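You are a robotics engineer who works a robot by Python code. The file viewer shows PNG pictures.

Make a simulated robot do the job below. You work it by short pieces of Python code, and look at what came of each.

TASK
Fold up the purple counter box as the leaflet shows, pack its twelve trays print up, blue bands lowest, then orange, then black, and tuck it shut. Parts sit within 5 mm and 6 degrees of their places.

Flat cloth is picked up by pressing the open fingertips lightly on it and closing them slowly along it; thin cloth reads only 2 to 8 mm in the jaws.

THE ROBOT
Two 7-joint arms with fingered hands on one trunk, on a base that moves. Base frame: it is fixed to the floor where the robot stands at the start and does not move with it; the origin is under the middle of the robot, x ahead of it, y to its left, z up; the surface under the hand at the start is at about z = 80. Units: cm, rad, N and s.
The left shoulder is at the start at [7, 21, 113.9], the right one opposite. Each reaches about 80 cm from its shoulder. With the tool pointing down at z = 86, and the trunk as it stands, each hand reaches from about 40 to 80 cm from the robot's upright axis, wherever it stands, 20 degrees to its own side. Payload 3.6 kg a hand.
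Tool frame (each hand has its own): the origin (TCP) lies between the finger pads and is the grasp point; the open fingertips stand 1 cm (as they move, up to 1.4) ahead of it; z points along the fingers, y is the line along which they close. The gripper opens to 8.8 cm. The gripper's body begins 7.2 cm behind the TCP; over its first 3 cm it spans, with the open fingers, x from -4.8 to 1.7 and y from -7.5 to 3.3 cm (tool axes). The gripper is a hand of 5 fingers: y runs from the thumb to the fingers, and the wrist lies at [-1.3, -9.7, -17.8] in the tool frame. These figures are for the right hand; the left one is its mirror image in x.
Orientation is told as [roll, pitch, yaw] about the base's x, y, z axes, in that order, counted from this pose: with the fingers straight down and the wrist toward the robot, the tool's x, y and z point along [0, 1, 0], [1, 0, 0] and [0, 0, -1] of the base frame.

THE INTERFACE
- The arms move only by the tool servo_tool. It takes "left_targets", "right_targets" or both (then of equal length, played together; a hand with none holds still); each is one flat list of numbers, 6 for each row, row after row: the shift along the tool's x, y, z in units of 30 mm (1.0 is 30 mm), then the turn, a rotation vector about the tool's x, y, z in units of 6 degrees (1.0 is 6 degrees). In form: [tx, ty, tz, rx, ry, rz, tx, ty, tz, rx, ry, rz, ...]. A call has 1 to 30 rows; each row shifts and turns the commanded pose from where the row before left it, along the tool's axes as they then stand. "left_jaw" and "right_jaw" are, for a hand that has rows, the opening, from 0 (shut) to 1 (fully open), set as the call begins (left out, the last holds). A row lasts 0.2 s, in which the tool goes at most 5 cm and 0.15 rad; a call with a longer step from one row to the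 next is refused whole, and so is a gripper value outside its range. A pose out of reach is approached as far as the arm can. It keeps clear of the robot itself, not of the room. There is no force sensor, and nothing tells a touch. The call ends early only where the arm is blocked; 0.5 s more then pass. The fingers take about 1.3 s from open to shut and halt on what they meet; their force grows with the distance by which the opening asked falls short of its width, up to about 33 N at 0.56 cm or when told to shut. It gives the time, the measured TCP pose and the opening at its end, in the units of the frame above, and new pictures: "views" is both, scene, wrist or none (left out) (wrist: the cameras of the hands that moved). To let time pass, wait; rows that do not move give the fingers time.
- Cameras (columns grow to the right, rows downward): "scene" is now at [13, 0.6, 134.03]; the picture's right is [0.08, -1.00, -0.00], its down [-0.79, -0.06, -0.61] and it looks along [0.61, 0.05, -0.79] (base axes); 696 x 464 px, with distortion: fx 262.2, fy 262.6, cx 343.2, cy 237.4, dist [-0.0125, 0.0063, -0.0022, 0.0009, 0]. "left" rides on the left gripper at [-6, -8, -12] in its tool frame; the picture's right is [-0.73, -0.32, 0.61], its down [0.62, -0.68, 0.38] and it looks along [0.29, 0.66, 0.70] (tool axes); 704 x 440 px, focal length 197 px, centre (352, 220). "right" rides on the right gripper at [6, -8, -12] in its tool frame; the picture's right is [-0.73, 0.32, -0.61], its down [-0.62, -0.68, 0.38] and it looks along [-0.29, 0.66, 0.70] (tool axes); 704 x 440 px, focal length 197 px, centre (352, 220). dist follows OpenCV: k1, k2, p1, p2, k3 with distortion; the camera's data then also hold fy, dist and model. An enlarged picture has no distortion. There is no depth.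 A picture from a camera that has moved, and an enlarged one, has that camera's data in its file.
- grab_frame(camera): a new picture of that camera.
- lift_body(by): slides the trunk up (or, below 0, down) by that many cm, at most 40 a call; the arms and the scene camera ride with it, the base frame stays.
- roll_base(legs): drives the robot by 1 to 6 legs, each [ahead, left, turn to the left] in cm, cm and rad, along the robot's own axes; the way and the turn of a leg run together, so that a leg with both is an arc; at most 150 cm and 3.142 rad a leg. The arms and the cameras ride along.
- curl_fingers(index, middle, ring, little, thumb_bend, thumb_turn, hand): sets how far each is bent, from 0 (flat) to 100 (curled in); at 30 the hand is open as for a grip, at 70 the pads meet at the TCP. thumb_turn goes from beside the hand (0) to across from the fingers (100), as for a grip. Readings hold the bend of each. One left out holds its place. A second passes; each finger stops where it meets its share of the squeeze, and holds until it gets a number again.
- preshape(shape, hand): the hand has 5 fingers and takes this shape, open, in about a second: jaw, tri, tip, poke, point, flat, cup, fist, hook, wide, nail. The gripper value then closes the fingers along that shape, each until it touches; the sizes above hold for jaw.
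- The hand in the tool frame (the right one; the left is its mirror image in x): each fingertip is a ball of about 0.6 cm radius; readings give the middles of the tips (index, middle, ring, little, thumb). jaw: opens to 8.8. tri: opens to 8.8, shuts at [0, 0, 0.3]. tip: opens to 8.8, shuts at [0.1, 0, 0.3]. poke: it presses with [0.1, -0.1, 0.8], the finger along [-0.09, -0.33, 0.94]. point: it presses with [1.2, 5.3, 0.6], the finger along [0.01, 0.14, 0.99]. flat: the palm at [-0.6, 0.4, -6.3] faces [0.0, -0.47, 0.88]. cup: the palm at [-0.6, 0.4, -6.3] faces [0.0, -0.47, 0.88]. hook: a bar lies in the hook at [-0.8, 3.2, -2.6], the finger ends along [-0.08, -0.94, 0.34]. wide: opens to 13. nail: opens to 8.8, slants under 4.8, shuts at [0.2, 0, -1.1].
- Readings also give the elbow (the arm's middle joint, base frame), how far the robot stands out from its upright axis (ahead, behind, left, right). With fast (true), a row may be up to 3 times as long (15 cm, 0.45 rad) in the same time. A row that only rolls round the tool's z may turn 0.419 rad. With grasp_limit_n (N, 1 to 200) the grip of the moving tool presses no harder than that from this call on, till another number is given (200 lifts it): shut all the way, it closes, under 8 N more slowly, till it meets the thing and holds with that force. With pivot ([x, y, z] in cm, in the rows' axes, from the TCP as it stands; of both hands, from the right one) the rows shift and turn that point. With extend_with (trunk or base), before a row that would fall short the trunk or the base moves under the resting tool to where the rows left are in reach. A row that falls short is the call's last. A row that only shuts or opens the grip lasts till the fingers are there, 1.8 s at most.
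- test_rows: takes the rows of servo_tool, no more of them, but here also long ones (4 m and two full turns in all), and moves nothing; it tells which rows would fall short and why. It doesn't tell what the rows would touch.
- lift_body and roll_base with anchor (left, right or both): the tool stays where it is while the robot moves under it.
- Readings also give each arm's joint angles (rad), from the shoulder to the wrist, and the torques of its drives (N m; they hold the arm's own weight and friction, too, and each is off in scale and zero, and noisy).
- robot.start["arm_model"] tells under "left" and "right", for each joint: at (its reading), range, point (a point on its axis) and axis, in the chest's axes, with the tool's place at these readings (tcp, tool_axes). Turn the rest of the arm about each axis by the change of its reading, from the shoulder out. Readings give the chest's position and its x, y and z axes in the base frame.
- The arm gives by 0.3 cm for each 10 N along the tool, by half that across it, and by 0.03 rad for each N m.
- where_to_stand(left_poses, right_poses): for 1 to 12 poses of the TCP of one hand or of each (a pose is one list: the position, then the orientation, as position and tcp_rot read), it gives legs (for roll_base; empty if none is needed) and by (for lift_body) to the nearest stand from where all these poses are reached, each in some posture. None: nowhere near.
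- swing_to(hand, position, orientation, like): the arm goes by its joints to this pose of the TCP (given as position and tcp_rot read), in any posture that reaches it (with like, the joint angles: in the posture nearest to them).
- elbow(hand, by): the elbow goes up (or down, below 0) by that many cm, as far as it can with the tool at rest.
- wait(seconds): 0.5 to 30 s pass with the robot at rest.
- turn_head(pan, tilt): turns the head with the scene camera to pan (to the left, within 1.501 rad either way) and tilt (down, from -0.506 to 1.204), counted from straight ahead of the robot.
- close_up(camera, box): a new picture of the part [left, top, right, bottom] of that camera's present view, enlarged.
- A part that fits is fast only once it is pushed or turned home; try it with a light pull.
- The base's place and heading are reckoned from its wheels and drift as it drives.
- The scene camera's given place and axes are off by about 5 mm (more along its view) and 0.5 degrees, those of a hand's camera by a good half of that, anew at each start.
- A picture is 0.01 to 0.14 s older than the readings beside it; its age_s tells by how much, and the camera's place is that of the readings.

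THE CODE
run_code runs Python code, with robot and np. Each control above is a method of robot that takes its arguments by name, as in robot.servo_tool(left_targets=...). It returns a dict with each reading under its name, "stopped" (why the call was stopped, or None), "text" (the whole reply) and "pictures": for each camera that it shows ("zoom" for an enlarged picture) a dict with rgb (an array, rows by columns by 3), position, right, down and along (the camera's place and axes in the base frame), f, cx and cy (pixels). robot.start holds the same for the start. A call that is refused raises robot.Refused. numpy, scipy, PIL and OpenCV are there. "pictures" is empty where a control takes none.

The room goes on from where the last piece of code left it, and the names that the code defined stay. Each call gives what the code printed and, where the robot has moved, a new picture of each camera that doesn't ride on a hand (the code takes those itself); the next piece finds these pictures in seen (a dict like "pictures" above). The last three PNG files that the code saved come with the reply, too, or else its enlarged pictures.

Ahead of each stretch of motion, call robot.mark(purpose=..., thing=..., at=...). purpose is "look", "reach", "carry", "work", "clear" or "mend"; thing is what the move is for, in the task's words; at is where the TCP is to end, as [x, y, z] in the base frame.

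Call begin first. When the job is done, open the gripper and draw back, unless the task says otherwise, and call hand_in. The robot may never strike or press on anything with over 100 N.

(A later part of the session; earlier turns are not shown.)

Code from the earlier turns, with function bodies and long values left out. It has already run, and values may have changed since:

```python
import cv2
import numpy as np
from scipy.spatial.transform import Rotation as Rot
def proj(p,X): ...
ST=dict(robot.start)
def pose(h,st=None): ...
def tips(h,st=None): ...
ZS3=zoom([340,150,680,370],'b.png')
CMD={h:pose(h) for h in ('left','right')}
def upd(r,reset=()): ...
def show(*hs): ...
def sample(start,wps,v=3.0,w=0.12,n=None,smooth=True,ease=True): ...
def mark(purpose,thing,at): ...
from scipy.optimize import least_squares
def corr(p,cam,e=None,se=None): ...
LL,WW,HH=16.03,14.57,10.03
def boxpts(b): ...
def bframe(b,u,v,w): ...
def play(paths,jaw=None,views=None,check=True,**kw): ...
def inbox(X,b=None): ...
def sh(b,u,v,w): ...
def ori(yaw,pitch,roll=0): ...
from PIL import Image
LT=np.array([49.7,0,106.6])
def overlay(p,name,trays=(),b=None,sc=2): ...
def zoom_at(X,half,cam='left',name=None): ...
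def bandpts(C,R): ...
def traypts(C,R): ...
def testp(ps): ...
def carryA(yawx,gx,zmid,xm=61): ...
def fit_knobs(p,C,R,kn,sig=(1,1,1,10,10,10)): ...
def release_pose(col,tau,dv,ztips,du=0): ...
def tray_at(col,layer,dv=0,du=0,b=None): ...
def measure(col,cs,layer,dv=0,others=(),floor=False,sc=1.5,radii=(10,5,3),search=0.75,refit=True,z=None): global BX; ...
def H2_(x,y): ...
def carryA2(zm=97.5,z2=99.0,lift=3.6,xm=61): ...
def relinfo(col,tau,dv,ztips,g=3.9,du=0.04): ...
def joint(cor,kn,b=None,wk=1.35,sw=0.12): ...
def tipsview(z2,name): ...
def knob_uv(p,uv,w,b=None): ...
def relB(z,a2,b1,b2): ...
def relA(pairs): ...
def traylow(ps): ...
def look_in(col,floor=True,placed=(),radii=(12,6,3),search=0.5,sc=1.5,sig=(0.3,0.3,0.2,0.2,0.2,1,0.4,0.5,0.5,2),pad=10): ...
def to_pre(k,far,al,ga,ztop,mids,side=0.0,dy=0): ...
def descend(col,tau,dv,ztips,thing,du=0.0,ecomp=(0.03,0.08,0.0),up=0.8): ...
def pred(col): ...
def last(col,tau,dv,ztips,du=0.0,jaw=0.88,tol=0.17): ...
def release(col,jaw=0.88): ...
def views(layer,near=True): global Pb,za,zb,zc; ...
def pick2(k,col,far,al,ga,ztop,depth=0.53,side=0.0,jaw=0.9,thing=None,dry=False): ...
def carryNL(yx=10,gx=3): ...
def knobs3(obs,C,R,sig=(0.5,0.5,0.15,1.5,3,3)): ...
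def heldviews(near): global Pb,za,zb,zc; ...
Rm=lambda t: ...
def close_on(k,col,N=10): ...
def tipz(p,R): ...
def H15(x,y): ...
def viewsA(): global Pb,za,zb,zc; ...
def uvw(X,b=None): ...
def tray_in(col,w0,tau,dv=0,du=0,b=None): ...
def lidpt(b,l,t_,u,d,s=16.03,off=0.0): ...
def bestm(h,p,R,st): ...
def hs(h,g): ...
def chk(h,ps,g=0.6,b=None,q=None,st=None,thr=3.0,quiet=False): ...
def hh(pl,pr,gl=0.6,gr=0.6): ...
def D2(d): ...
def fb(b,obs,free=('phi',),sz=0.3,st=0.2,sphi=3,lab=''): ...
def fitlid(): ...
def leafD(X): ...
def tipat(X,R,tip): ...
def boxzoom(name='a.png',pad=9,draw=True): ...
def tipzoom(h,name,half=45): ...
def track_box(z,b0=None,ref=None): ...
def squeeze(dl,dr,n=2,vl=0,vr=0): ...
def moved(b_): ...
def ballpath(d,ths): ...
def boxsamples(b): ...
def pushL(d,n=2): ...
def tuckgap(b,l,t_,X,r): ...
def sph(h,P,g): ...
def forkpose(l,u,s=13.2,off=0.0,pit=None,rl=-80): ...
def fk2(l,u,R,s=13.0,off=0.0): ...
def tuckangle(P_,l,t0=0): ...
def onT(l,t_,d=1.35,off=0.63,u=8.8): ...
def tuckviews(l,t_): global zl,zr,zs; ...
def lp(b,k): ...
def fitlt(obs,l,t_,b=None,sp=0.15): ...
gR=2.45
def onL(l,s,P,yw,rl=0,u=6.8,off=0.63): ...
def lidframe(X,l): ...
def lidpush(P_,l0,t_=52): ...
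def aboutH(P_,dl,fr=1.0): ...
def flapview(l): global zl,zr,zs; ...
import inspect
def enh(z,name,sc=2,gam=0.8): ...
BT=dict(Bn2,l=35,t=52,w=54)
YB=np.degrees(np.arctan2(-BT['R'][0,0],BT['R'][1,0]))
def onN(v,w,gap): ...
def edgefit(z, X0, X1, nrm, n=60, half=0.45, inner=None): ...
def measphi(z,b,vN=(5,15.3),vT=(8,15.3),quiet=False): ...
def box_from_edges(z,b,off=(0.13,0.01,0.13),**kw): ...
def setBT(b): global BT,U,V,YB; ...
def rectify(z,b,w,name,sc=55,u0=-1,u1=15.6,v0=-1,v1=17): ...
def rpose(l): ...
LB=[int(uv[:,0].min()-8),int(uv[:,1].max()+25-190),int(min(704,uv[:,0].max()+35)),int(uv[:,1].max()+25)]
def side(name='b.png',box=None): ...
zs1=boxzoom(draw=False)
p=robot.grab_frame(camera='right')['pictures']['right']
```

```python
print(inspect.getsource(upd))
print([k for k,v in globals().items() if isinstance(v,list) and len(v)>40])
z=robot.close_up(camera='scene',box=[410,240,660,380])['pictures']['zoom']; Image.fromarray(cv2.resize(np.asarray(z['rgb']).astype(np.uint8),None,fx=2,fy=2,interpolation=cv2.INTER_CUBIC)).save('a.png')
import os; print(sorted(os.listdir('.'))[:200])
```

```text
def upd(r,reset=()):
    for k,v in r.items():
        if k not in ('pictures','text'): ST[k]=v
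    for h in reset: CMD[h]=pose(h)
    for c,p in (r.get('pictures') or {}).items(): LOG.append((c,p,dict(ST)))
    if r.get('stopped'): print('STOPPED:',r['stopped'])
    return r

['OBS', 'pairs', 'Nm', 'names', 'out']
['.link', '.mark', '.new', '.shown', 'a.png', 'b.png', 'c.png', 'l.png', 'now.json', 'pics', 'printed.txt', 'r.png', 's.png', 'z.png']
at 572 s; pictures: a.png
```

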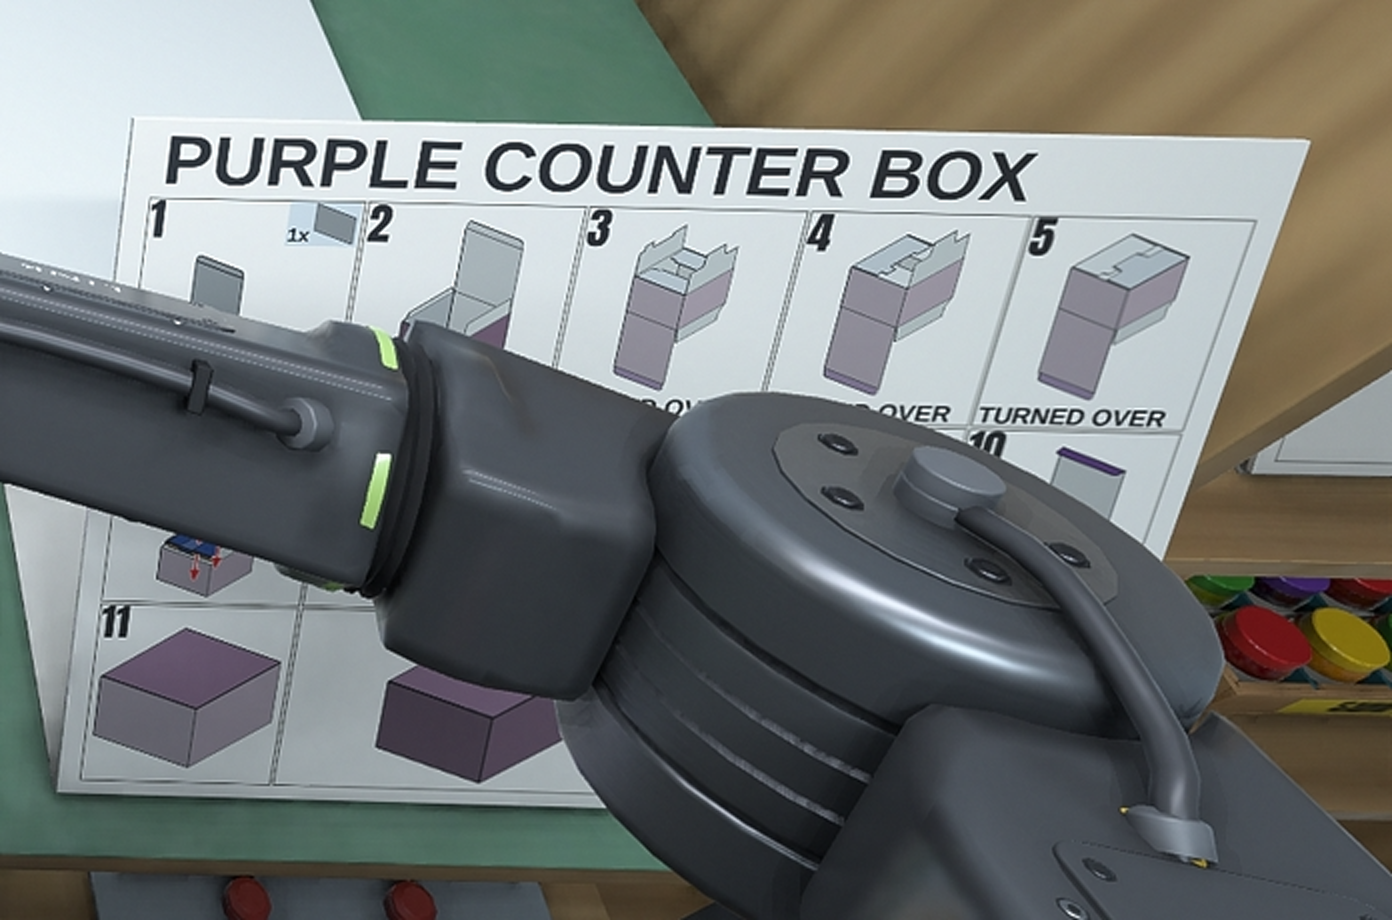

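```python
import linecache
ks=sorted([k for k in linecache.cache if str(k).startswith('code')],key=lambda k:int(k[4:]))
print(ks[-3:],len(ks))
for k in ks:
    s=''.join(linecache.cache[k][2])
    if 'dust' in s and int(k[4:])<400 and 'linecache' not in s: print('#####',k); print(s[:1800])
```

```text
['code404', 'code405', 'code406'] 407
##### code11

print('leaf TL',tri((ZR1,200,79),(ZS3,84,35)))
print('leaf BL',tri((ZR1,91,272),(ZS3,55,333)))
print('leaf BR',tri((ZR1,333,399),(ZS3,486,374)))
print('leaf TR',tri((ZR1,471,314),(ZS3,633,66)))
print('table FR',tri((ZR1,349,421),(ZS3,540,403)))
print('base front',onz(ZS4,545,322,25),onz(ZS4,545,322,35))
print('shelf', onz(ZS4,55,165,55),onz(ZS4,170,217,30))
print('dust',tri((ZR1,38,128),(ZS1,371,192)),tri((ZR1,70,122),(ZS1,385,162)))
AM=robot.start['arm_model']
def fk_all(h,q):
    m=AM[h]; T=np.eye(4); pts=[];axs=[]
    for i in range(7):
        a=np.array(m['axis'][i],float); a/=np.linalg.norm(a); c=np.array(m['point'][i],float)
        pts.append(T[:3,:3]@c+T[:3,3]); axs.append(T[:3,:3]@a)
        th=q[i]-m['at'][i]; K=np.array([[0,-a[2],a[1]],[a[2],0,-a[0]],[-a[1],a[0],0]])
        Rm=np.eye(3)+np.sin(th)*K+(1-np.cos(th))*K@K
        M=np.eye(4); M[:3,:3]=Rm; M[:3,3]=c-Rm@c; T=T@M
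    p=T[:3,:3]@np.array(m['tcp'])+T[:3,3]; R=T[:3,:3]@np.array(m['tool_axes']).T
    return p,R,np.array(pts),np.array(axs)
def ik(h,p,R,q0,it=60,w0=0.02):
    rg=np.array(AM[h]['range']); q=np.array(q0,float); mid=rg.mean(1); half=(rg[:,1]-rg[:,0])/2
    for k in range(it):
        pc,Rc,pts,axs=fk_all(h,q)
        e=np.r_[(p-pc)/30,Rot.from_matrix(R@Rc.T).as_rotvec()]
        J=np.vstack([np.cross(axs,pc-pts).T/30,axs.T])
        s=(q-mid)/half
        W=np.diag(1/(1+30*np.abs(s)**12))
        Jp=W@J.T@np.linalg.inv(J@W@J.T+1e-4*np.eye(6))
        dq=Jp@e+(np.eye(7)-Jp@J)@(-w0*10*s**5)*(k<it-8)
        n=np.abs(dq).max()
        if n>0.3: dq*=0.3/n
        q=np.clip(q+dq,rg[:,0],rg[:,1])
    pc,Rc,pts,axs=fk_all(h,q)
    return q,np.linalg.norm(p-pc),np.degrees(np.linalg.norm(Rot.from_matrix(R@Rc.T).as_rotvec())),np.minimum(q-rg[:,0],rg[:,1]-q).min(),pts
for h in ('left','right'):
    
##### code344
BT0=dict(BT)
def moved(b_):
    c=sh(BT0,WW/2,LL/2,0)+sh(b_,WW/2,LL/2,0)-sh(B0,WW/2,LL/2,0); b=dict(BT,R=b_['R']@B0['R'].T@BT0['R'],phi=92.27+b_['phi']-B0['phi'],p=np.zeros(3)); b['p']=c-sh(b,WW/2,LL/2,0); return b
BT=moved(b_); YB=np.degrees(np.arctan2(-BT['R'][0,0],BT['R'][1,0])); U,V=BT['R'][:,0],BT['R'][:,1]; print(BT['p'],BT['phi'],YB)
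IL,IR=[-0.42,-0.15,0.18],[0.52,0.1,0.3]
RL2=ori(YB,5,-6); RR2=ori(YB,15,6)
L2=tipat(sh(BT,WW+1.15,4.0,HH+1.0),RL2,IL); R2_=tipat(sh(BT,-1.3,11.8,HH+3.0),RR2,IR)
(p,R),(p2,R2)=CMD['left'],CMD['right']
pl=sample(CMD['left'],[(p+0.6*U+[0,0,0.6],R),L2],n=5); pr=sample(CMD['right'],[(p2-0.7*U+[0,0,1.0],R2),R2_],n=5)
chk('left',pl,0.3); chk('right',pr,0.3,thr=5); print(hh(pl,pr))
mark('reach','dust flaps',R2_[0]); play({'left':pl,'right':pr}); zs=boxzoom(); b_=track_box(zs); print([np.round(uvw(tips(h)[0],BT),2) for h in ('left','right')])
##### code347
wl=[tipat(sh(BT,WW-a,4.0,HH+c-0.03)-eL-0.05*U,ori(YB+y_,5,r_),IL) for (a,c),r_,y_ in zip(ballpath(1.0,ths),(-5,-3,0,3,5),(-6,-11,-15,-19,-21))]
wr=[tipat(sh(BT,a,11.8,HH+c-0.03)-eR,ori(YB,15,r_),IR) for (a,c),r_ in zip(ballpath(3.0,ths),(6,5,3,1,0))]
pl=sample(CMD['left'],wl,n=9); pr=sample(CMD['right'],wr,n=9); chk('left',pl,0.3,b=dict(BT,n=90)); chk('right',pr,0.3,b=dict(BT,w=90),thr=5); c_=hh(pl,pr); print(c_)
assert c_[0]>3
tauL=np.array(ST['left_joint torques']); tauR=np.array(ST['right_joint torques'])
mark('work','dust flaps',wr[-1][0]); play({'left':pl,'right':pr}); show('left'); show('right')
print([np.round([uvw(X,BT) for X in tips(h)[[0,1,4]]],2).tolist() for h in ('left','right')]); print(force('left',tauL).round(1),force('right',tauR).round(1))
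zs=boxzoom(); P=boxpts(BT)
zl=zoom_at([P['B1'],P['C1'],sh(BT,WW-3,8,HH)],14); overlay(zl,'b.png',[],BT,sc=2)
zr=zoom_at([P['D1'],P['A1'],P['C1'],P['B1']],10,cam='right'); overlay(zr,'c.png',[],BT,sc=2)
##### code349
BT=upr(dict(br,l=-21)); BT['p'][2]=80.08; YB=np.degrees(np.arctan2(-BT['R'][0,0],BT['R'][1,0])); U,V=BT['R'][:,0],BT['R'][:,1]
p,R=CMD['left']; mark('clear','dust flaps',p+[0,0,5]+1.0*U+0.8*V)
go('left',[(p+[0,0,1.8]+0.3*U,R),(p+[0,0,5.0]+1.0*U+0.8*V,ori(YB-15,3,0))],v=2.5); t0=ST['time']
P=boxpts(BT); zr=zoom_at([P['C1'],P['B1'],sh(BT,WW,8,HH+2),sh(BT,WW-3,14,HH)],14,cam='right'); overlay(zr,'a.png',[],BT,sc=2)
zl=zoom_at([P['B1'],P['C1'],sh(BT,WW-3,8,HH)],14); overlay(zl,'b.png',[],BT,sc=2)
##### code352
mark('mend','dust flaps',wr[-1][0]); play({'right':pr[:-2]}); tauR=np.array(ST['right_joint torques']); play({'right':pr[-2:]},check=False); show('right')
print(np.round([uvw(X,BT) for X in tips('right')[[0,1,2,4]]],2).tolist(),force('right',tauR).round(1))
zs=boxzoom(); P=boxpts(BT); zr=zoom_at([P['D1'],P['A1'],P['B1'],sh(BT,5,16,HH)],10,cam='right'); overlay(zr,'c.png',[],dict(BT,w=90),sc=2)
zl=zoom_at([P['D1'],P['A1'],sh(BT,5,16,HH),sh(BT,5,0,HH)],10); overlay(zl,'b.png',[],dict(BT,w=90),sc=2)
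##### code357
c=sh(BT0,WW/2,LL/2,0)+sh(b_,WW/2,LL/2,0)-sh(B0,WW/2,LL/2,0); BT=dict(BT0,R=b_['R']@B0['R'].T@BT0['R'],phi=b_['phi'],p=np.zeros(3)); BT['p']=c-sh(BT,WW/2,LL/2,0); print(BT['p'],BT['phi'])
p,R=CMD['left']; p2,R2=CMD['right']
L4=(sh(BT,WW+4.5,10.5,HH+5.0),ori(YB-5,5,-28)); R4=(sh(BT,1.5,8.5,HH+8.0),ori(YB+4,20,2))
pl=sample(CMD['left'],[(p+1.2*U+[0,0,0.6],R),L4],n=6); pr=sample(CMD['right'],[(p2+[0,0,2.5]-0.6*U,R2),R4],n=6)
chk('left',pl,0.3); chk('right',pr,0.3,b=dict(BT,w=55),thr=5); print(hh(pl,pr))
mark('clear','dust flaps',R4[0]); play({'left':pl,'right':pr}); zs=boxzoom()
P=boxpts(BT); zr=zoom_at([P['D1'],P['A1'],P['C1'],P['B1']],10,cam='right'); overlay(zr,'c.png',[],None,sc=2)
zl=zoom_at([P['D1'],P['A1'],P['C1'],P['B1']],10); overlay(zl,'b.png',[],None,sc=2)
at 572 s; pictures: none, as the robot has not moved
```

```python
def rpose(l):
    T=np.array([(33,15.2,17,19,8.0),(40,15.0,16,18,7.7),(50,14.9,14,17,7.3),(66,14.9,11,15,6.7),(76,14.7,8,14,6.4),(80,14.6,7,14,6.5)])
    return onL(l,*[np.interp(l,T[:,0],T[:,k]) for k in (1,2,3)],0,np.interp(l,T[:,0],T[:,4]))
ps=[rpose(l) for l in (74,76.5,78.5,80)]
chk('right',ps,gR,b=[dict(BT,l=l+0.3) for l in (74,76.5,78.5,80)]); print(lidpush(ps[-1],60))
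mark('work','lid',ps[-1][0])
r=play({'right':ps})
zB=side('b.png'); show('right'); print(lidpush(pose('right'),24))
zs1=boxzoom(draw=False); overlay(zs1,'a.png',[],None,sc=2)
```

```text
Traceback (most recent call last):
  File "code141", line 14, in track2
    out.append(dict(q=q.copy(),E=W[3],W=W[5],S=W[1],err=np.linalg.norm(pc-a_)+20*np.linalg.norm(Rot.from_matrix(Rc_@b_.T).as_rotvec()),m=np.minimum(q-rg[:,0],rg[:,1]-q).min(),c=armclear(dict(E=W[3][None],W=W[5],S=W[1]))[0]))
                                                                                                                                                                                 ~~~~~~~~^^^^^^^^^^^^^^^^^^^^^^^^^^^^^^^^^^
  File "code117", line 35, in armclear
    c=np.minimum(leafD(F_).min(0)-5.2,leafD(U_).min(0)-6); return np.minimum(c,s['E'][:,2]-92)
                 ~~~~~^^^^
  File "code339", line 5, in leafD
    return _leafD(np.asarray(X,float)-[0.1,1.0,0])     # odometry drift since the leaflet was measured
  File "code149", line 6, in leafD
    X=np.asarray(X,float); e=LT-LB; n=np.linalg.norm(e); e=e/n; s=np.clip((X-LB)@e,0,n); q=LB+s[...,None]*e; q[...,1]=np.clip(X[...,1],-47,-3.6); return np.linalg.norm(X-q,axis=-1)
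                             ~~^~~
ValueError: operands could not be broadcast together with shapes (3,) (4,)
at 572 s; pictures: none, as the robot has not moved
```

```python
SB=list(LB)
def side(name='b.png',box=None):
    z=corr(robot.close_up(camera='left',box=box or SB)['pictures']['zoom'],'left'); overlay(z,name,[],None,sc=2); return z
import re
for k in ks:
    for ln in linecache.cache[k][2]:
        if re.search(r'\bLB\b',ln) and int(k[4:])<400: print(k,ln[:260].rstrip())
print(LT)
```

```text
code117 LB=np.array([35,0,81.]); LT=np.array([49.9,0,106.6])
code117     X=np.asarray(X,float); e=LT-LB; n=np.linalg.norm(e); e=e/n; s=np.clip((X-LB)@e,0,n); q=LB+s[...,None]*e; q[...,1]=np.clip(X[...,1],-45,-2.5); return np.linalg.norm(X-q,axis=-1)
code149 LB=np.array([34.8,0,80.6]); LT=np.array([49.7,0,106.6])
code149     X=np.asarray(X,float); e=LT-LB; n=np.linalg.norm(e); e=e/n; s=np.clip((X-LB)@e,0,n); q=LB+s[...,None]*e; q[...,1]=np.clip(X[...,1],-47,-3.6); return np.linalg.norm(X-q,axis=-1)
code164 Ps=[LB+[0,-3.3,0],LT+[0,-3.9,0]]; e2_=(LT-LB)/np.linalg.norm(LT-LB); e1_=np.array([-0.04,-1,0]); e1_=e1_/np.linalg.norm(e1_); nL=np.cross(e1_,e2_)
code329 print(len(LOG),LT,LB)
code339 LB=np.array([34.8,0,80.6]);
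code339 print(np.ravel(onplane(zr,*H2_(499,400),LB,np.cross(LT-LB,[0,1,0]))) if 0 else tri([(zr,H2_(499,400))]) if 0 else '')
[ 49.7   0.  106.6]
at 572 s; pictures: none, as the robot has not moved
```

```python
LB=np.array([34.8,0,80.6])
ps=[rpose(l) for l in (74,76.5,78.5,80)]
o=chk('right',ps,gR,b=[dict(BT,l=l+0.3) for l in (74,76.5,78.5,80)]); print(lidpush(ps[-1],60))
assert min(x['c'] for x in o)>2 and min(x['m'] for x in o)>0.05
mark('work','lid',ps[-1][0])
r=play({'right':ps})
zB=side('b.png'); show('right'); print(lidpush(pose('right'),24))
zs1=boxzoom(draw=False); overlay(zs1,'a.png',[],None,sc=2)
```

```text
right 4 {'Fw': (2.91, 'idx', 3), 'w': (1.63, 'ring', 3), 'l': (0.06, 'idx', 0)} arm: m 0.17 clr 11.3 err 0.0 [ 1.13 -0.07 -1.64  1.48  0.4  -1.23  1.3 ] [ 27. -11. 113.]
(np.float64(80.0), np.str_('mid'), 0.0, 1.67, array([ 6.1, 19.4, -0.7]))
right p [52.28 16.41 93.39] z [ 0.12  0.   -0.99] y [0.99 0.03 0.12] err [0.07 0.09 0.1 ] 0.2deg gap 3.53 q [ 1.15 -0.07 -1.65  1.5   0.4  -1.24  1.32]
(np.float64(79.75), np.str_('mid'), 0.05, 1.64, array([ 6.2, 19.3, -0.7]))
at 573 s; pictures: scene, b.png, a.png
```

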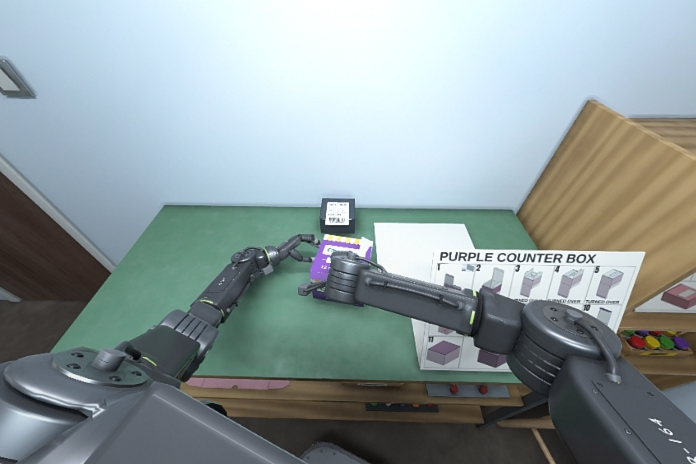

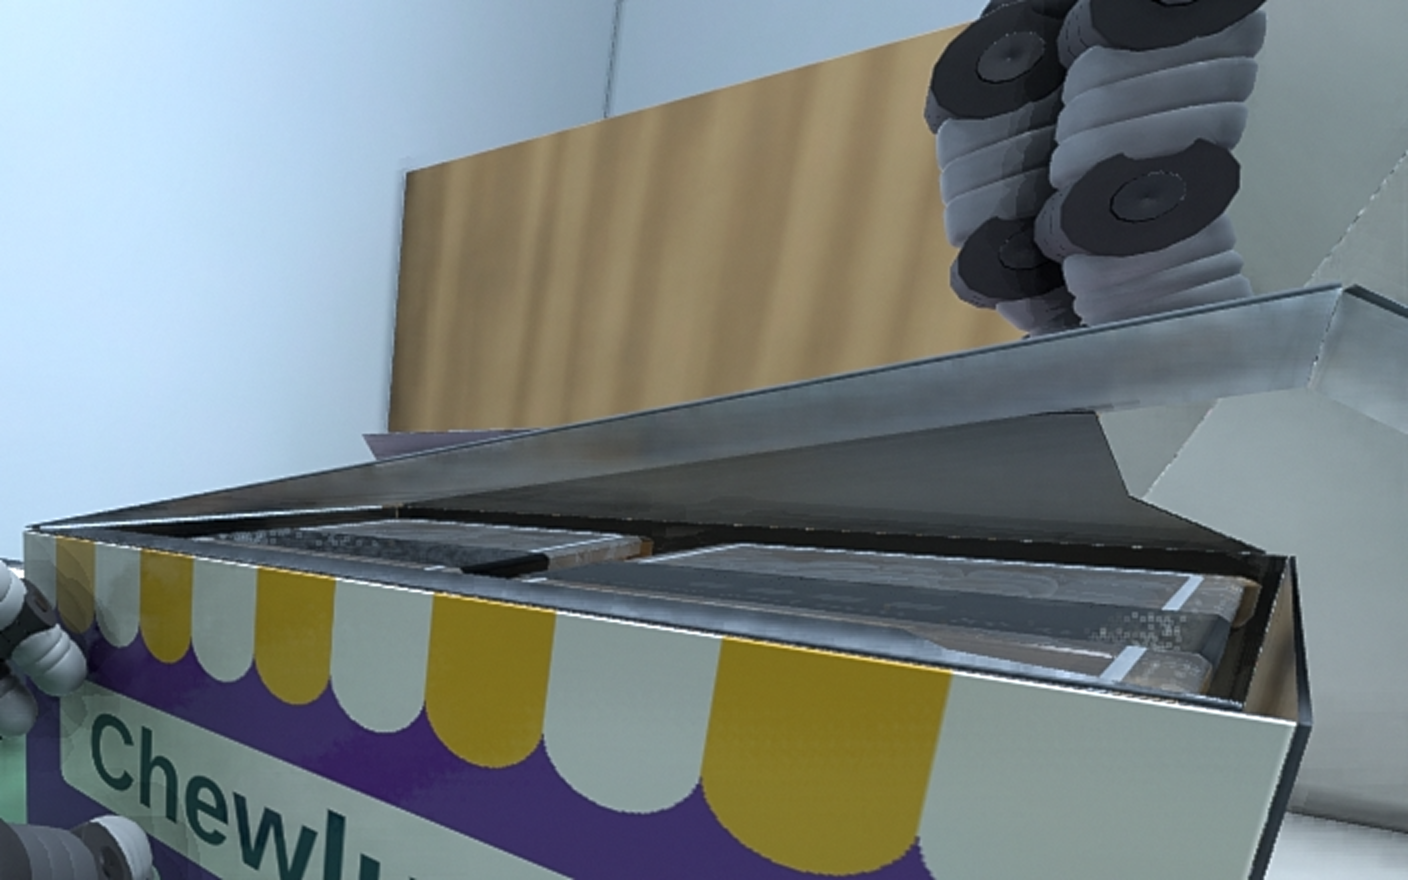

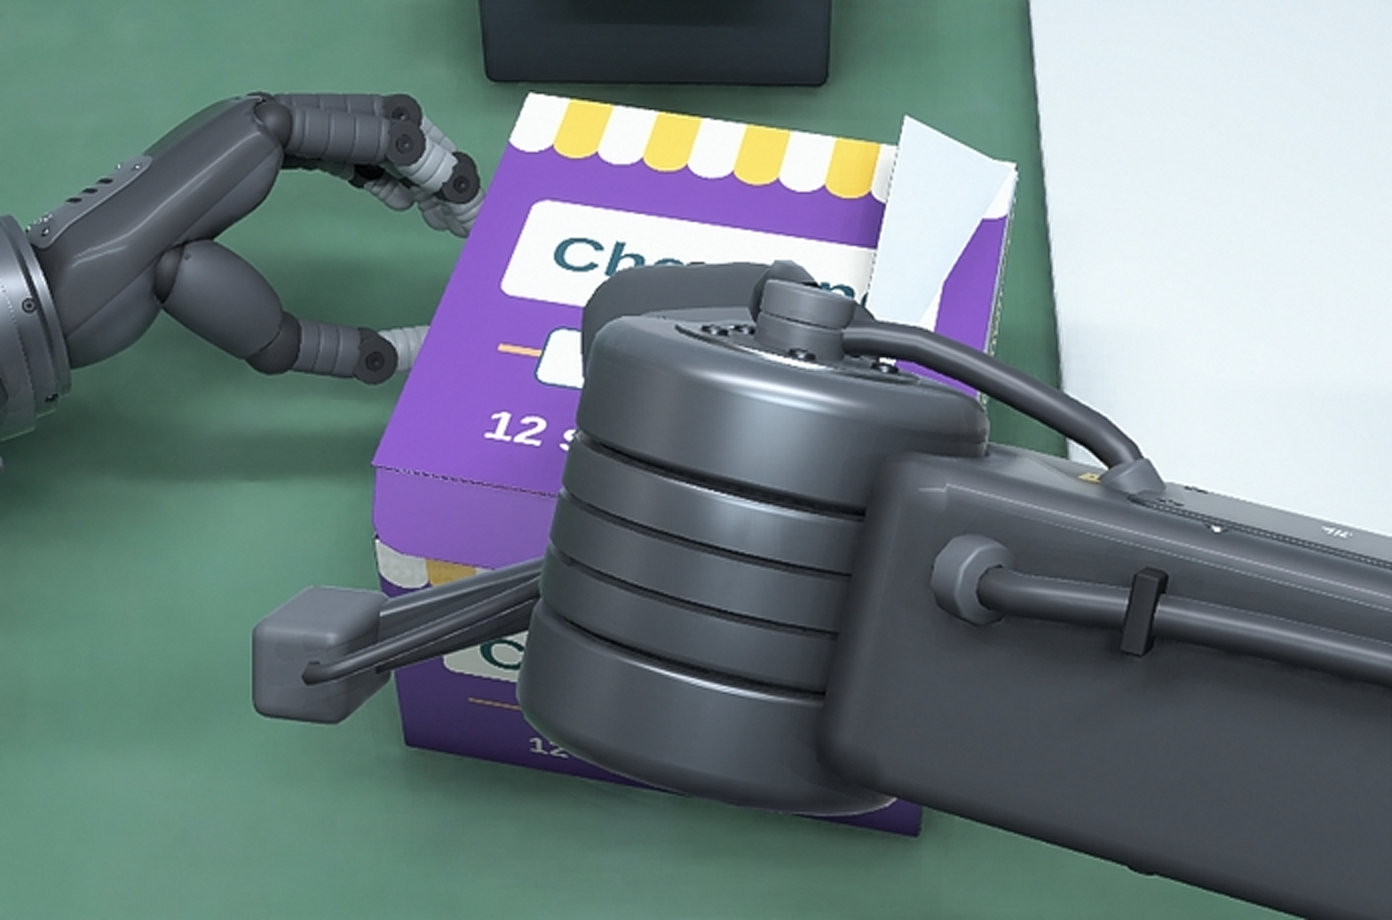

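```python
cands={k:v for k,v in globals().items() if isinstance(v,dict) and 'rgb' in v}
print([(k,np.round(v['position'],0).tolist(),round(v['f'])) for k,v in cands.items()])
z=ZS3; Image.fromarray(cv2.resize(np.asarray(z['rgb']).astype(np.uint8),None,fx=2,fy=2,interpolation=cv2.INTER_CUBIC)).save('a.png')
```

```text
[('L0', [44.0, 13.0, 124.0], 197), ('S0', [13.0, 1.0, 134.0], 262), ('p', [42.0, 22.0, 106.0], 197), ('ZL1', [44.0, 13.0, 124.0], 394), ('ZL2', [44.0, 13.0, 124.0], 413), ('ZS1', [13.0, 1.0, 134.0], 704), ('ZS2', [13.0, 1.0, 134.0], 704), ('ZR1', [34.0, -16.0, 125.0], 206), ('ZS3', [13.0, 1.0, 134.0], 536), ('ZS4', [13.0, 1.0, 134.0], 531), ('B', [13.0, 1.0, 134.0], 1552), ('A1', [-6.0, 6.0, 134.0], 1047), ('L1', [10.0, 3.0, 73.0], 197), ('S2', [-6.0, 6.0, 134.0], 752), ('z', [15.0, 15.0, 147.0], 728), ('Lmid', [19.0, 11.0, 93.0], 197), ('Llast', [10.0, 3.0, 73.0], 197), ('S3', [-4.0, 22.0, 134.0], 964), ('A1c', [-6.0, 6.0, 134.0], 1047), ('pz', [-6.0, 6.0, 134.0], 860), ('Rw', [30.0, 16.0, 109.0], 197), ('pr0', [34.0, -16.0, 124.0], 197), ('ps_', [-4.0, 22.0, 134.0], 262), ('S4', [-4.0, 22.0, 134.0], 1006), ('z1', [50.0, 27.0, 105.0], 2167), ('z2', [50.0, 22.0, 116.0], 2115), ('zt', [50.0, 12.0, 105.0], 387), ('zl', [57.0, 33.0, 92.0], 334), ('zl2', [-4.0, 22.0, 134.0], 1648), ('pl0', [45.0, 13.0, 124.0], 197), ('zl_', [62.0, 2.0, 113.0], 197), ('z3', [15.0, 15.0, 147.0], 4064), ('z4', [50.0, 22.0, 116.0], 3096), ('ZB', [8.0, 22.0, 134.0], 861), ('za', [50.0, 12.0, 104.0], 638), ('zb', [50.0, 12.0, 104.0], 1156), ('zs', [15.0, 15.0, 147.0], 2356), ('ZH', [52.0, 13.0, 112.0], 385), ('z5', [73.0, -12.0, 102.0], 271), ('z6', [73.0, -12.0, 102.0], 361), ('zc', [50.0, 12.0, 104.0], 1387), ('z7', [73.0, -12.0, 102.0], 423), ('z5b', [73.0, -12.0, 102.0], 667), ('zz',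 [50.0, 12.0, 105.0], 610), ('zA', [57.0, 33.0, 92.0], 388), ('zP', [68.0, 23.0, 97.0], 469), ('zd', [69.0, 23.0, 96.0], 1970), ('zb_', [9.0, -13.0, 146.0], 820), ('zr', [47.0, 21.0, 112.0], 384), ('sc_', [15.0, 15.0, 147.0], 262), ('full', [57.0, 33.0, 92.0], 197), ('z_', [48.0, 16.0, 107.0], 340), ('zl0', [50.0, 27.0, 105.0], 2223), ('zs0', [15.0, 15.0, 147.0], 1399), ('zq', [47.0, 21.0, 112.0], 501), ('zs1', [15.0, 15.0, 147.0], 1338), ('zr2', [47.0, 21.0, 112.0], 409), ('zB', [57.0, 33.0, 92.0], 388)]
at 573 s; pictures: a.png
```

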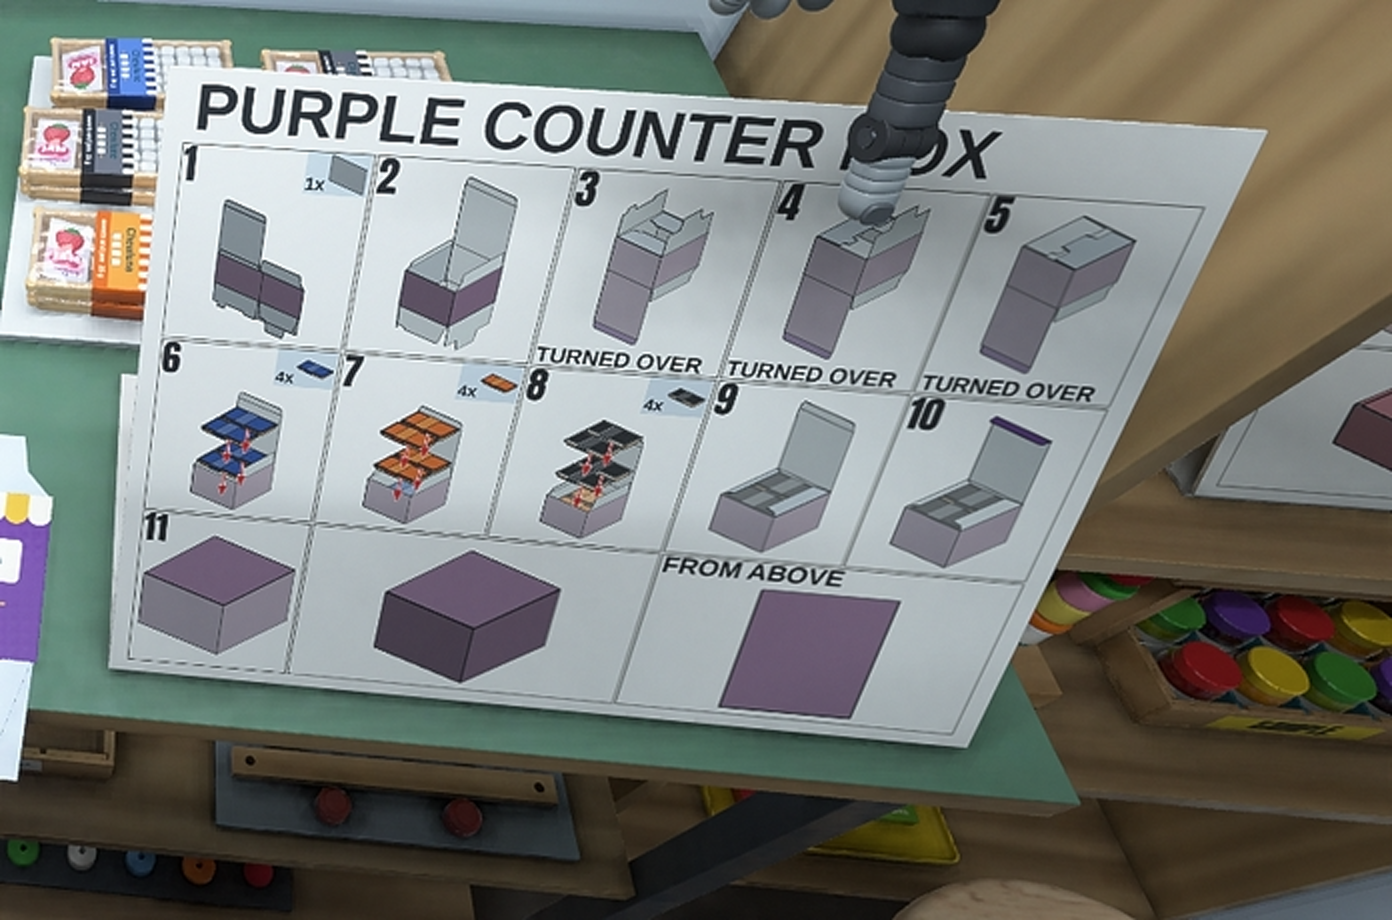

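```python
BT['l']=79.75
zl=side('b.png',[560,110,704,290])
zr=zoom_at([lp(BT,k) for k in ('l_2','d','l_1','e')]+[boxpts(BT)[k] for k in ('C1','D1')],10,cam='right'); overlay(zr,'c.png',[],None,sc=2)
for z in (zl,zr): print({k:(proj(z,lp(BT,k))[0]*2).round(0).tolist() for k in ('l_2','l_1','b','c','d','e','g','C1','D1','w_2')}, (proj(z,tips('right')[[0,4]])*2).round(0))
```

```text
{'l_2': [1177.0, 148.0], 'l_1': [1226.0, 256.0], 'b': [1517.0, 315.0], 'c': [1634.0, 375.0], 'd': [1673.0, 403.0], 'e': [1435.0, 361.0], 'g': [1359.0, 324.0], 'C1': [1130.0, 677.0], 'D1': [1206.0, 474.0], 'w_2': [964.0, 301.0]} [[1001.  196.]
 [2187.  194.]]
{'l_2': [440.0, 55.0], 'l_1': [1070.0, 779.0], 'b': [373.0, 127.0], 'c': [362.0, 162.0], 'd': [378.0, 204.0], 'e': [934.0, 825.0], 'g': [1000.0, 834.0], 'C1': [343.0, 166.0], 'D1': [934.0, 826.0], 'w_2': [951.0, 569.0]} [[791. 353.]
 [692. 659.]]
at 573 s; pictures: b.png, c.png
```

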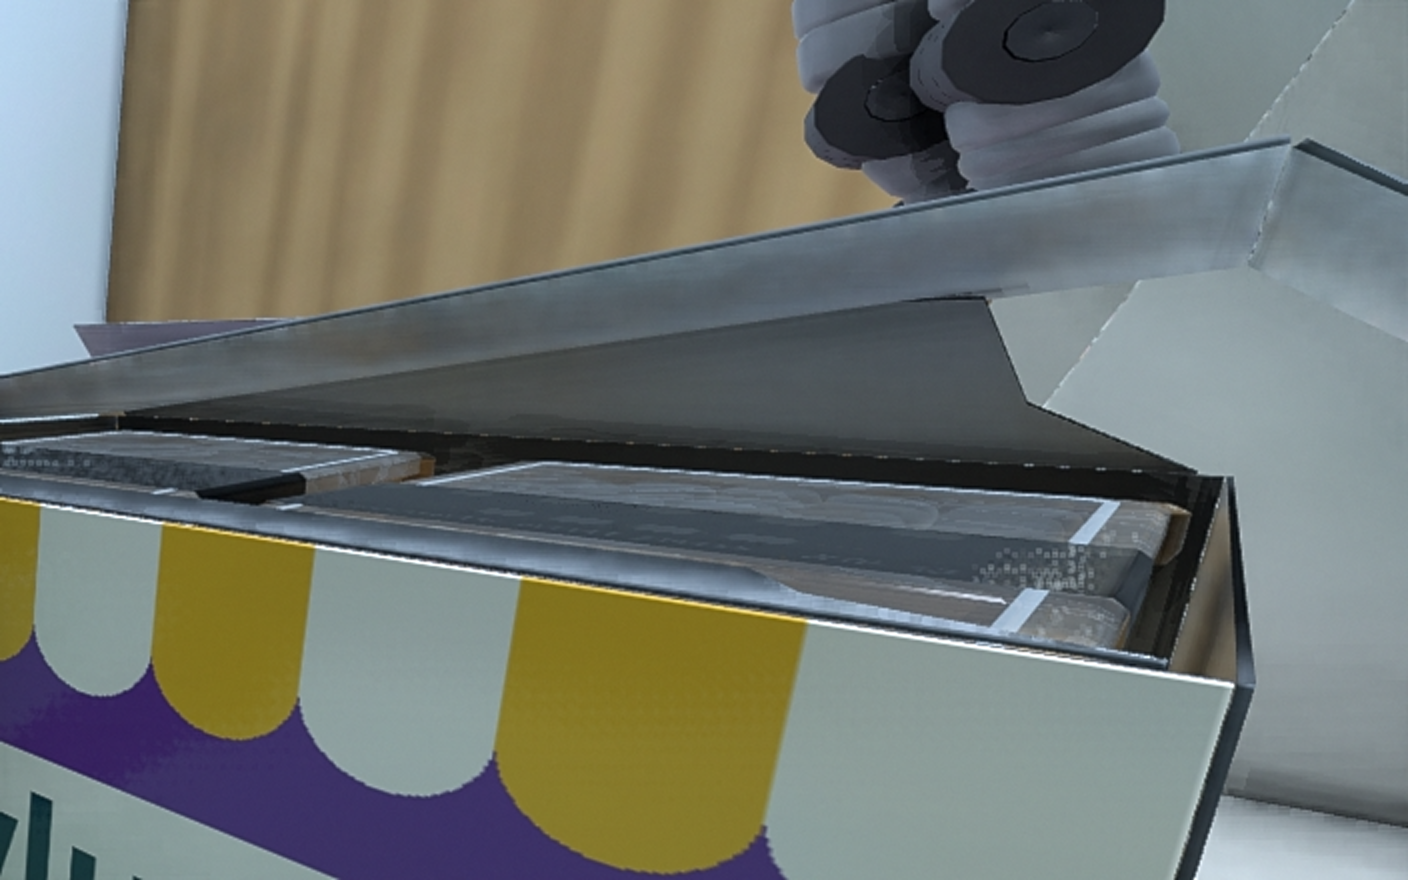

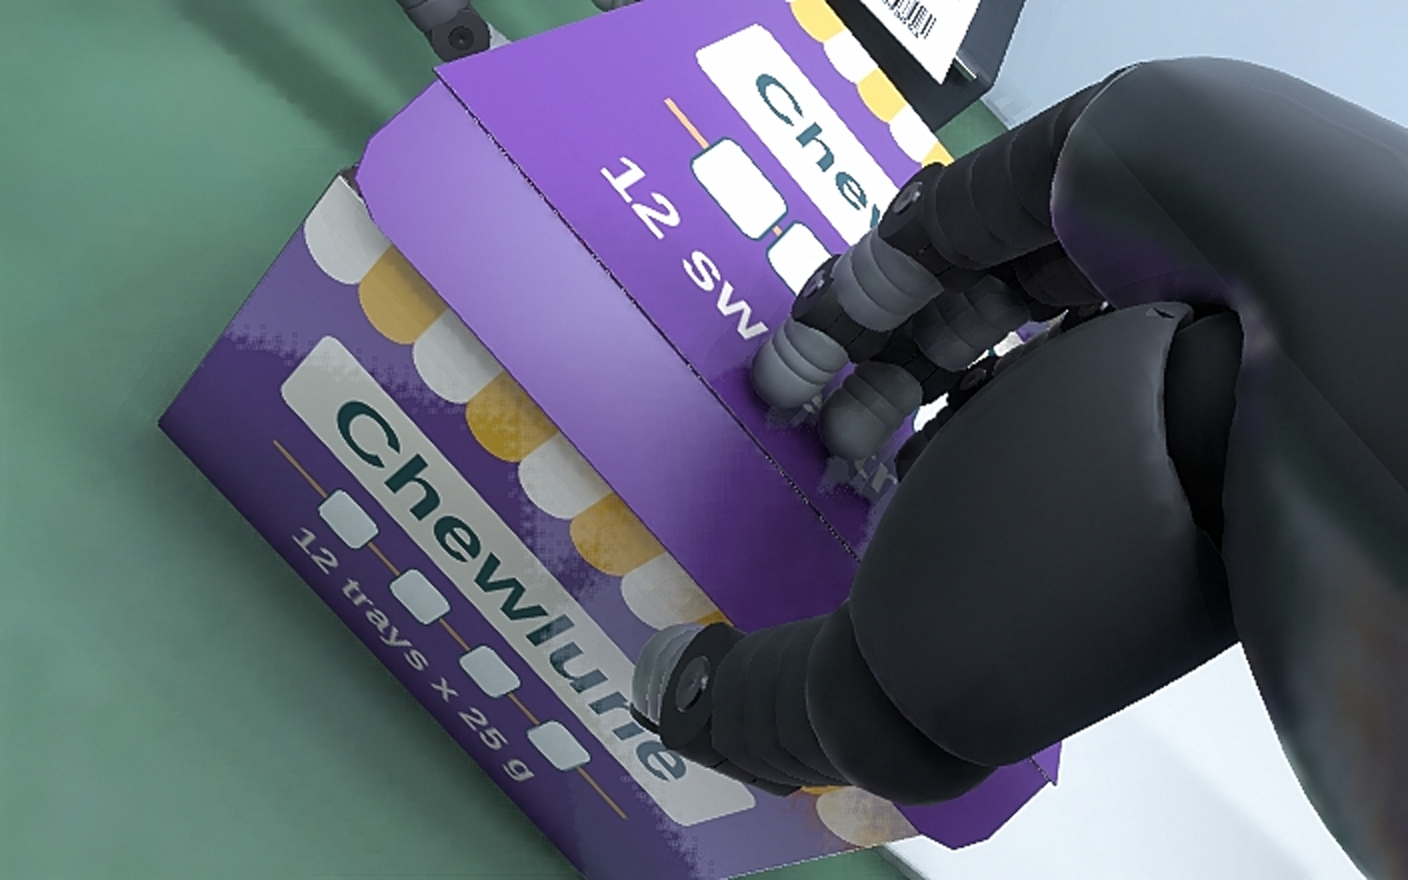

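```python
def fitall(z,d,b,free=('l','t'),sp=0.3,sr=0.3):
    c0=sh(b,WW/2,LL,HH)
    def mk(x):
        Q=Rot.from_rotvec(np.radians(x[3:6])).as_matrix(); c=dict(b,p=c0+x[:3]+Q@(b['p']-c0),R=Q@b['R'])
        for i,k in enumerate(free): c[k]=b[k]+x[6+i]
        return c
    def res(x):
        c=mk(x); return np.r_[np.concatenate([(proj(z,lp(c,k))[0]-H2_(*uv))/1.0 for k,uv in d.items()]),x[:3]/sp,x[3:6]/sr]
    s=least_squares(res,np.zeros(6+len(free)),loss='soft_l1'); c=mk(s.x); sd=np.sqrt(np.diag(np.linalg.inv(s.jac.T@s.jac)))
    print('shift uvw',(s.x[:3]@b['R']).round(2),'rot',s.x[3:6].round(2),{k:'%.1f+-%.1f'%(c[k],sd[6+i]) for i,k in enumerate(free)},{k:(2*(proj(z,lp(c,k))[0]-H2_(*uv))).round(0).tolist() for k,uv in d.items()}); return c
Br=fitall(zr,{'C1':(340,176),'C0':(158,423),'l_2':(435,70),'l_1':(1057,783),'b':(374,136),'c':(358,171),'d':(373,219),'e':(920,836),'f':(955,850),'g':(990,838)},BT)
Bl=fitall(zl,{'C1':(1250,685),'D1':(1233,477),'l_2':(1293,140),'l_1':(1250,266),'w_2':(984,298),'A1':(118,417),'w_3':(75,325),'w_1':(1027,403)},BT,free=('l','w'),sp=0.5,sr=0.7)
print(inbox(zl['position'],Bl))
X=tips('right'); 
for b in (BT,Br):
    Y=inbox(X,b); a=np.radians(b['l']); print(np.c_[Y[:,0],Y[:,1]*np.sin(a)+(Y[:,2]-HH)*np.cos(a),-Y[:,1]*np.cos(a)+(Y[:,2]-HH)*np.sin(a)].round(2))
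print(ST['right_fingertips'])
```

```text
shift uvw [-0.03 -0.03 -0.29] rot [ 0.19 -0.14 -0.12] {'l': '79.8+-0.2', 't': '49.0+-2.6'} {'C1': [1.0, 0.0], 'C0': [-0.0, 1.0], 'l_2': [1.0, -2.0], 'l_1': [-1.0, 2.0], 'b': [-5.0, 2.0], 'c': [-0.0, 2.0], 'd': [0.0, -5.0], 'e': [3.0, -3.0], 'f': [2.0, -2.0], 'g': [-2.0, 2.0]}
shift uvw [0.34 0.25 0.08] rot [0.38 0.28 0.56] {'l': '80.4+-0.1', 'w': '53.9+-0.7'} {'C1': [-6.0, -0.0], 'D1': [-2.0, -2.0], 'l_2': [3.0, 0.0], 'l_1': [1.0, -1.0], 'w_2': [2.0, -2.0], 'A1': [-0.0, 6.0], 'w_3': [-0.0, 8.0], 'w_1': [-1.0, 2.0]}
[23.78 15.72 11.75]
[[ 7.92 14.92  0.58]
 [ 6.57 14.66  0.61]
 [ 5.09 14.21  1.02]
 [ 4.05 14.18  2.1 ]
 [ 6.27 19.46 -0.79]]
[[ 7.96 15.    0.86]
 [ 6.62 14.73  0.89]
 [ 5.14 14.28  1.32]
 [ 4.11 14.25  2.39]
 [ 6.3  19.54 -0.49]]
[[0.48, 2.41, 0.36], [-0.89, 2.34, 0.37], [-2.45, 2.52, 0.06], [-3.51, 2.61, -0.99], [0.02, -2.59, 0.27]]
at 573 s; pictures: none, as the robot has not moved
```

```python
from scipy.optimize import brentq
FT=np.array(ST['right_fingertips']); TH=np.array([0.0,-2.55,0.25]); FF=np.array([[0.48,2.42,0.34],[-0.89,2.38,0.35]])
def lidX(l,u,e,n):
    a=np.radians(l); return bframe(BT,u,e*np.sin(a)-n*np.cos(a),HH+e*np.cos(a)+n*np.sin(a))
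def thumbpose(l,e,n,u=7.2,yw=14,nf=0.68):
    mk=lambda P_:tipat(lidX(l,u,e,n),ori(YB+yw,P_,0),TH)
    P_=brentq(lambda P_:min(lidframe(mk(P_)[0]+mk(P_)[1]@f,l)[2] for f in FF)-nf,-20,50); return mk(P_),P_
wps=[(80.1,18.7,-1.2,6.6),(80.1,17.9,-1.35,6.9),(80.1,17.2,-1.28,7.1),(80.1,16.7,-1.17,7.2)]
W_=[thumbpose(*w)[0] for w in wps]; print([round(thumbpose(*w)[1],1) for w in wps])
ps=sample(CMD['right'],W_,n=7)
o=chk('right',ps,gR,b=dict(BT,l=80.1))
for p_ in ps: print(lidframe(p_[0]+p_[1]@TH,80.1).round(2),[lidframe(p_[0]+p_[1]@f,80.1).round(2) for f in FF])
for l,e,n in ((83.8,16.48,-1.15),(84.5,16.55,-0.9),(86,16.8,-1.0),(90,16.9,-1.0)):
    p_,P_=thumbpose(l,e,n); print(l,round(P_,1),inbox(p_[0]+p_[1]@TH,BT).round(2)); chk('right',[p_],gR,b=dict(BT,l=l),q=o[-1]['q'])
```

```text
[13.9, 15.8, 14.9, 13.5]
right 7 {'Fw': (1.25, 'th', 6), 'w': (1.68, 'ring', 0), 'l': (0.06, 'mid', 0)} arm: m 0.18 clr 10.5 err 0.0 [ 1.12 -0.1  -1.68  1.4   0.27 -1.14  1.37] [ 27. -10. 113.]
[ 6.19 19.44 -0.79] [array([ 7.85, 14.94,  0.61]), array([ 6.52, 14.65,  0.65])]
[ 6.31 19.27 -0.92] [array([ 7.96, 14.83,  0.65]), array([ 6.62, 14.54,  0.68])]
[ 6.45 19.01 -1.07] [array([ 8.1 , 14.62,  0.67]), array([ 6.76, 14.33,  0.7 ])]
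[ 6.62 18.65 -1.22] [array([ 8.26, 14.33,  0.68]), array([ 6.92, 14.03,  0.71])]
[ 6.92 17.82 -1.35] [array([ 8.55, 13.56,  0.68]), array([ 7.22, 13.26,  0.71])]
[ 7.14 17.03 -1.24] [array([ 8.77, 12.72,  0.68]), array([ 7.43, 12.42,  0.71])]
[ 7.2  16.7  -1.17] [array([ 8.84, 12.36,  0.68]), array([ 7.5 , 12.07,  0.71])]
83.8 16.8 [ 7.2  16.51 10.67]
right 1 {'Fw': (0.2, 'th', 0), 'w': (1.33, 'lit', 0), 'l': (0.11, 'mid', 0)} arm: m 0.30 clr 10.3 err 0.0 [ 1.09 -0.1  -1.71  1.4   0.17 -1.12  1.43] [ 27. -10. 112.]
84.5 14.4 [ 7.2  16.56 10.72]
right 1 {'Fw': (0.27, 'th', 0), 'w': (1.28, 'lit', 0), 'l': (0.1, 'mid', 0)} arm: m 0.30 clr 10.2 err 0.0 [ 1.1  -0.1  -1.69  1.38  0.24 -1.12  1.39] [ 27. -10. 112.]
86 17.0 [ 7.2  16.83 10.2 ]
right 1 {'Fw': (0.14, 'th', 0), 'w': (1.1, 'lit', 0), 'l': (0.1, 'mid', 0)} arm: m 0.29 clr 10.4 err 0.0 [ 1.08 -0.09 -1.72  1.4   0.16 -1.12  1.44] [ 27. -10. 111.]
90 21.1 [ 7.2  16.9   9.03]
right 1 {'Fw': (0.18, 'th', 0), 'w': (0.91, 'lit', 0), 'l': (0.1, 'mid', 0)} arm: m 0.31 clr 10.3 err 0.0 [ 1.05 -0.09 -1.75  1.4   0.03 -1.11  1.52] [ 26. -10. 110.]
at 573 s; pictures: none, as the robot has not moved
```

```python
mark('work','tuck',ps[-1][0])
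r=play({'right':ps}); show('right')
def front(l,t_):
    global zl,zr
    b=dict(BT,l=l,t=t_); zl=side('b.png',[560,110,704,290])
    zr=zoom_at([lp(b,k) for k in ('l_2','d','l_1','e')]+[boxpts(b)[k] for k in ('C1','D1')],10,cam='right'); overlay(zr,'c.png',[],None,sc=2)
    bl=dict(Bl,l=l,t=t_); print({k:(proj(zl,lp(bl,k))[0]*2).round(0).tolist() for k in ('l_2','l_1','b','d','e','g','C1','D1','w_2')})
    print([lidframe(x,l).round(2) for x in tips('right')[[0,1,4]]], inbox(tips('right')[4],BT).round(2))
front(80.3,90)
```

```text
right p [54.9  16.97 92.6 ] z [ 0.23  0.01 -0.97] y [0.97 0.04 0.23] err [-0.04  0.18 -0.07] 0.2deg gap 3.53 q [ 1.07 -0.1  -1.62  1.4   0.23 -1.16  1.31]
{'l_2': [1295.0, 135.0], 'l_1': [1250.0, 263.0], 'b': [1306.0, 412.0], 'd': [1304.0, 524.0], 'e': [1259.0, 424.0], 'g': [1255.0, 370.0], 'C1': [1243.0, 682.0], 'D1': [1231.0, 474.0], 'w_2': [986.0, 296.0]}
[array([ 9.01, 12.43,  0.61]), array([ 7.67, 12.16,  0.64]), array([ 7.38, 16.8 , -1.22])] [ 7.38 16.77 11.66]
at 576 s; pictures: scene, b.png, c.png
```

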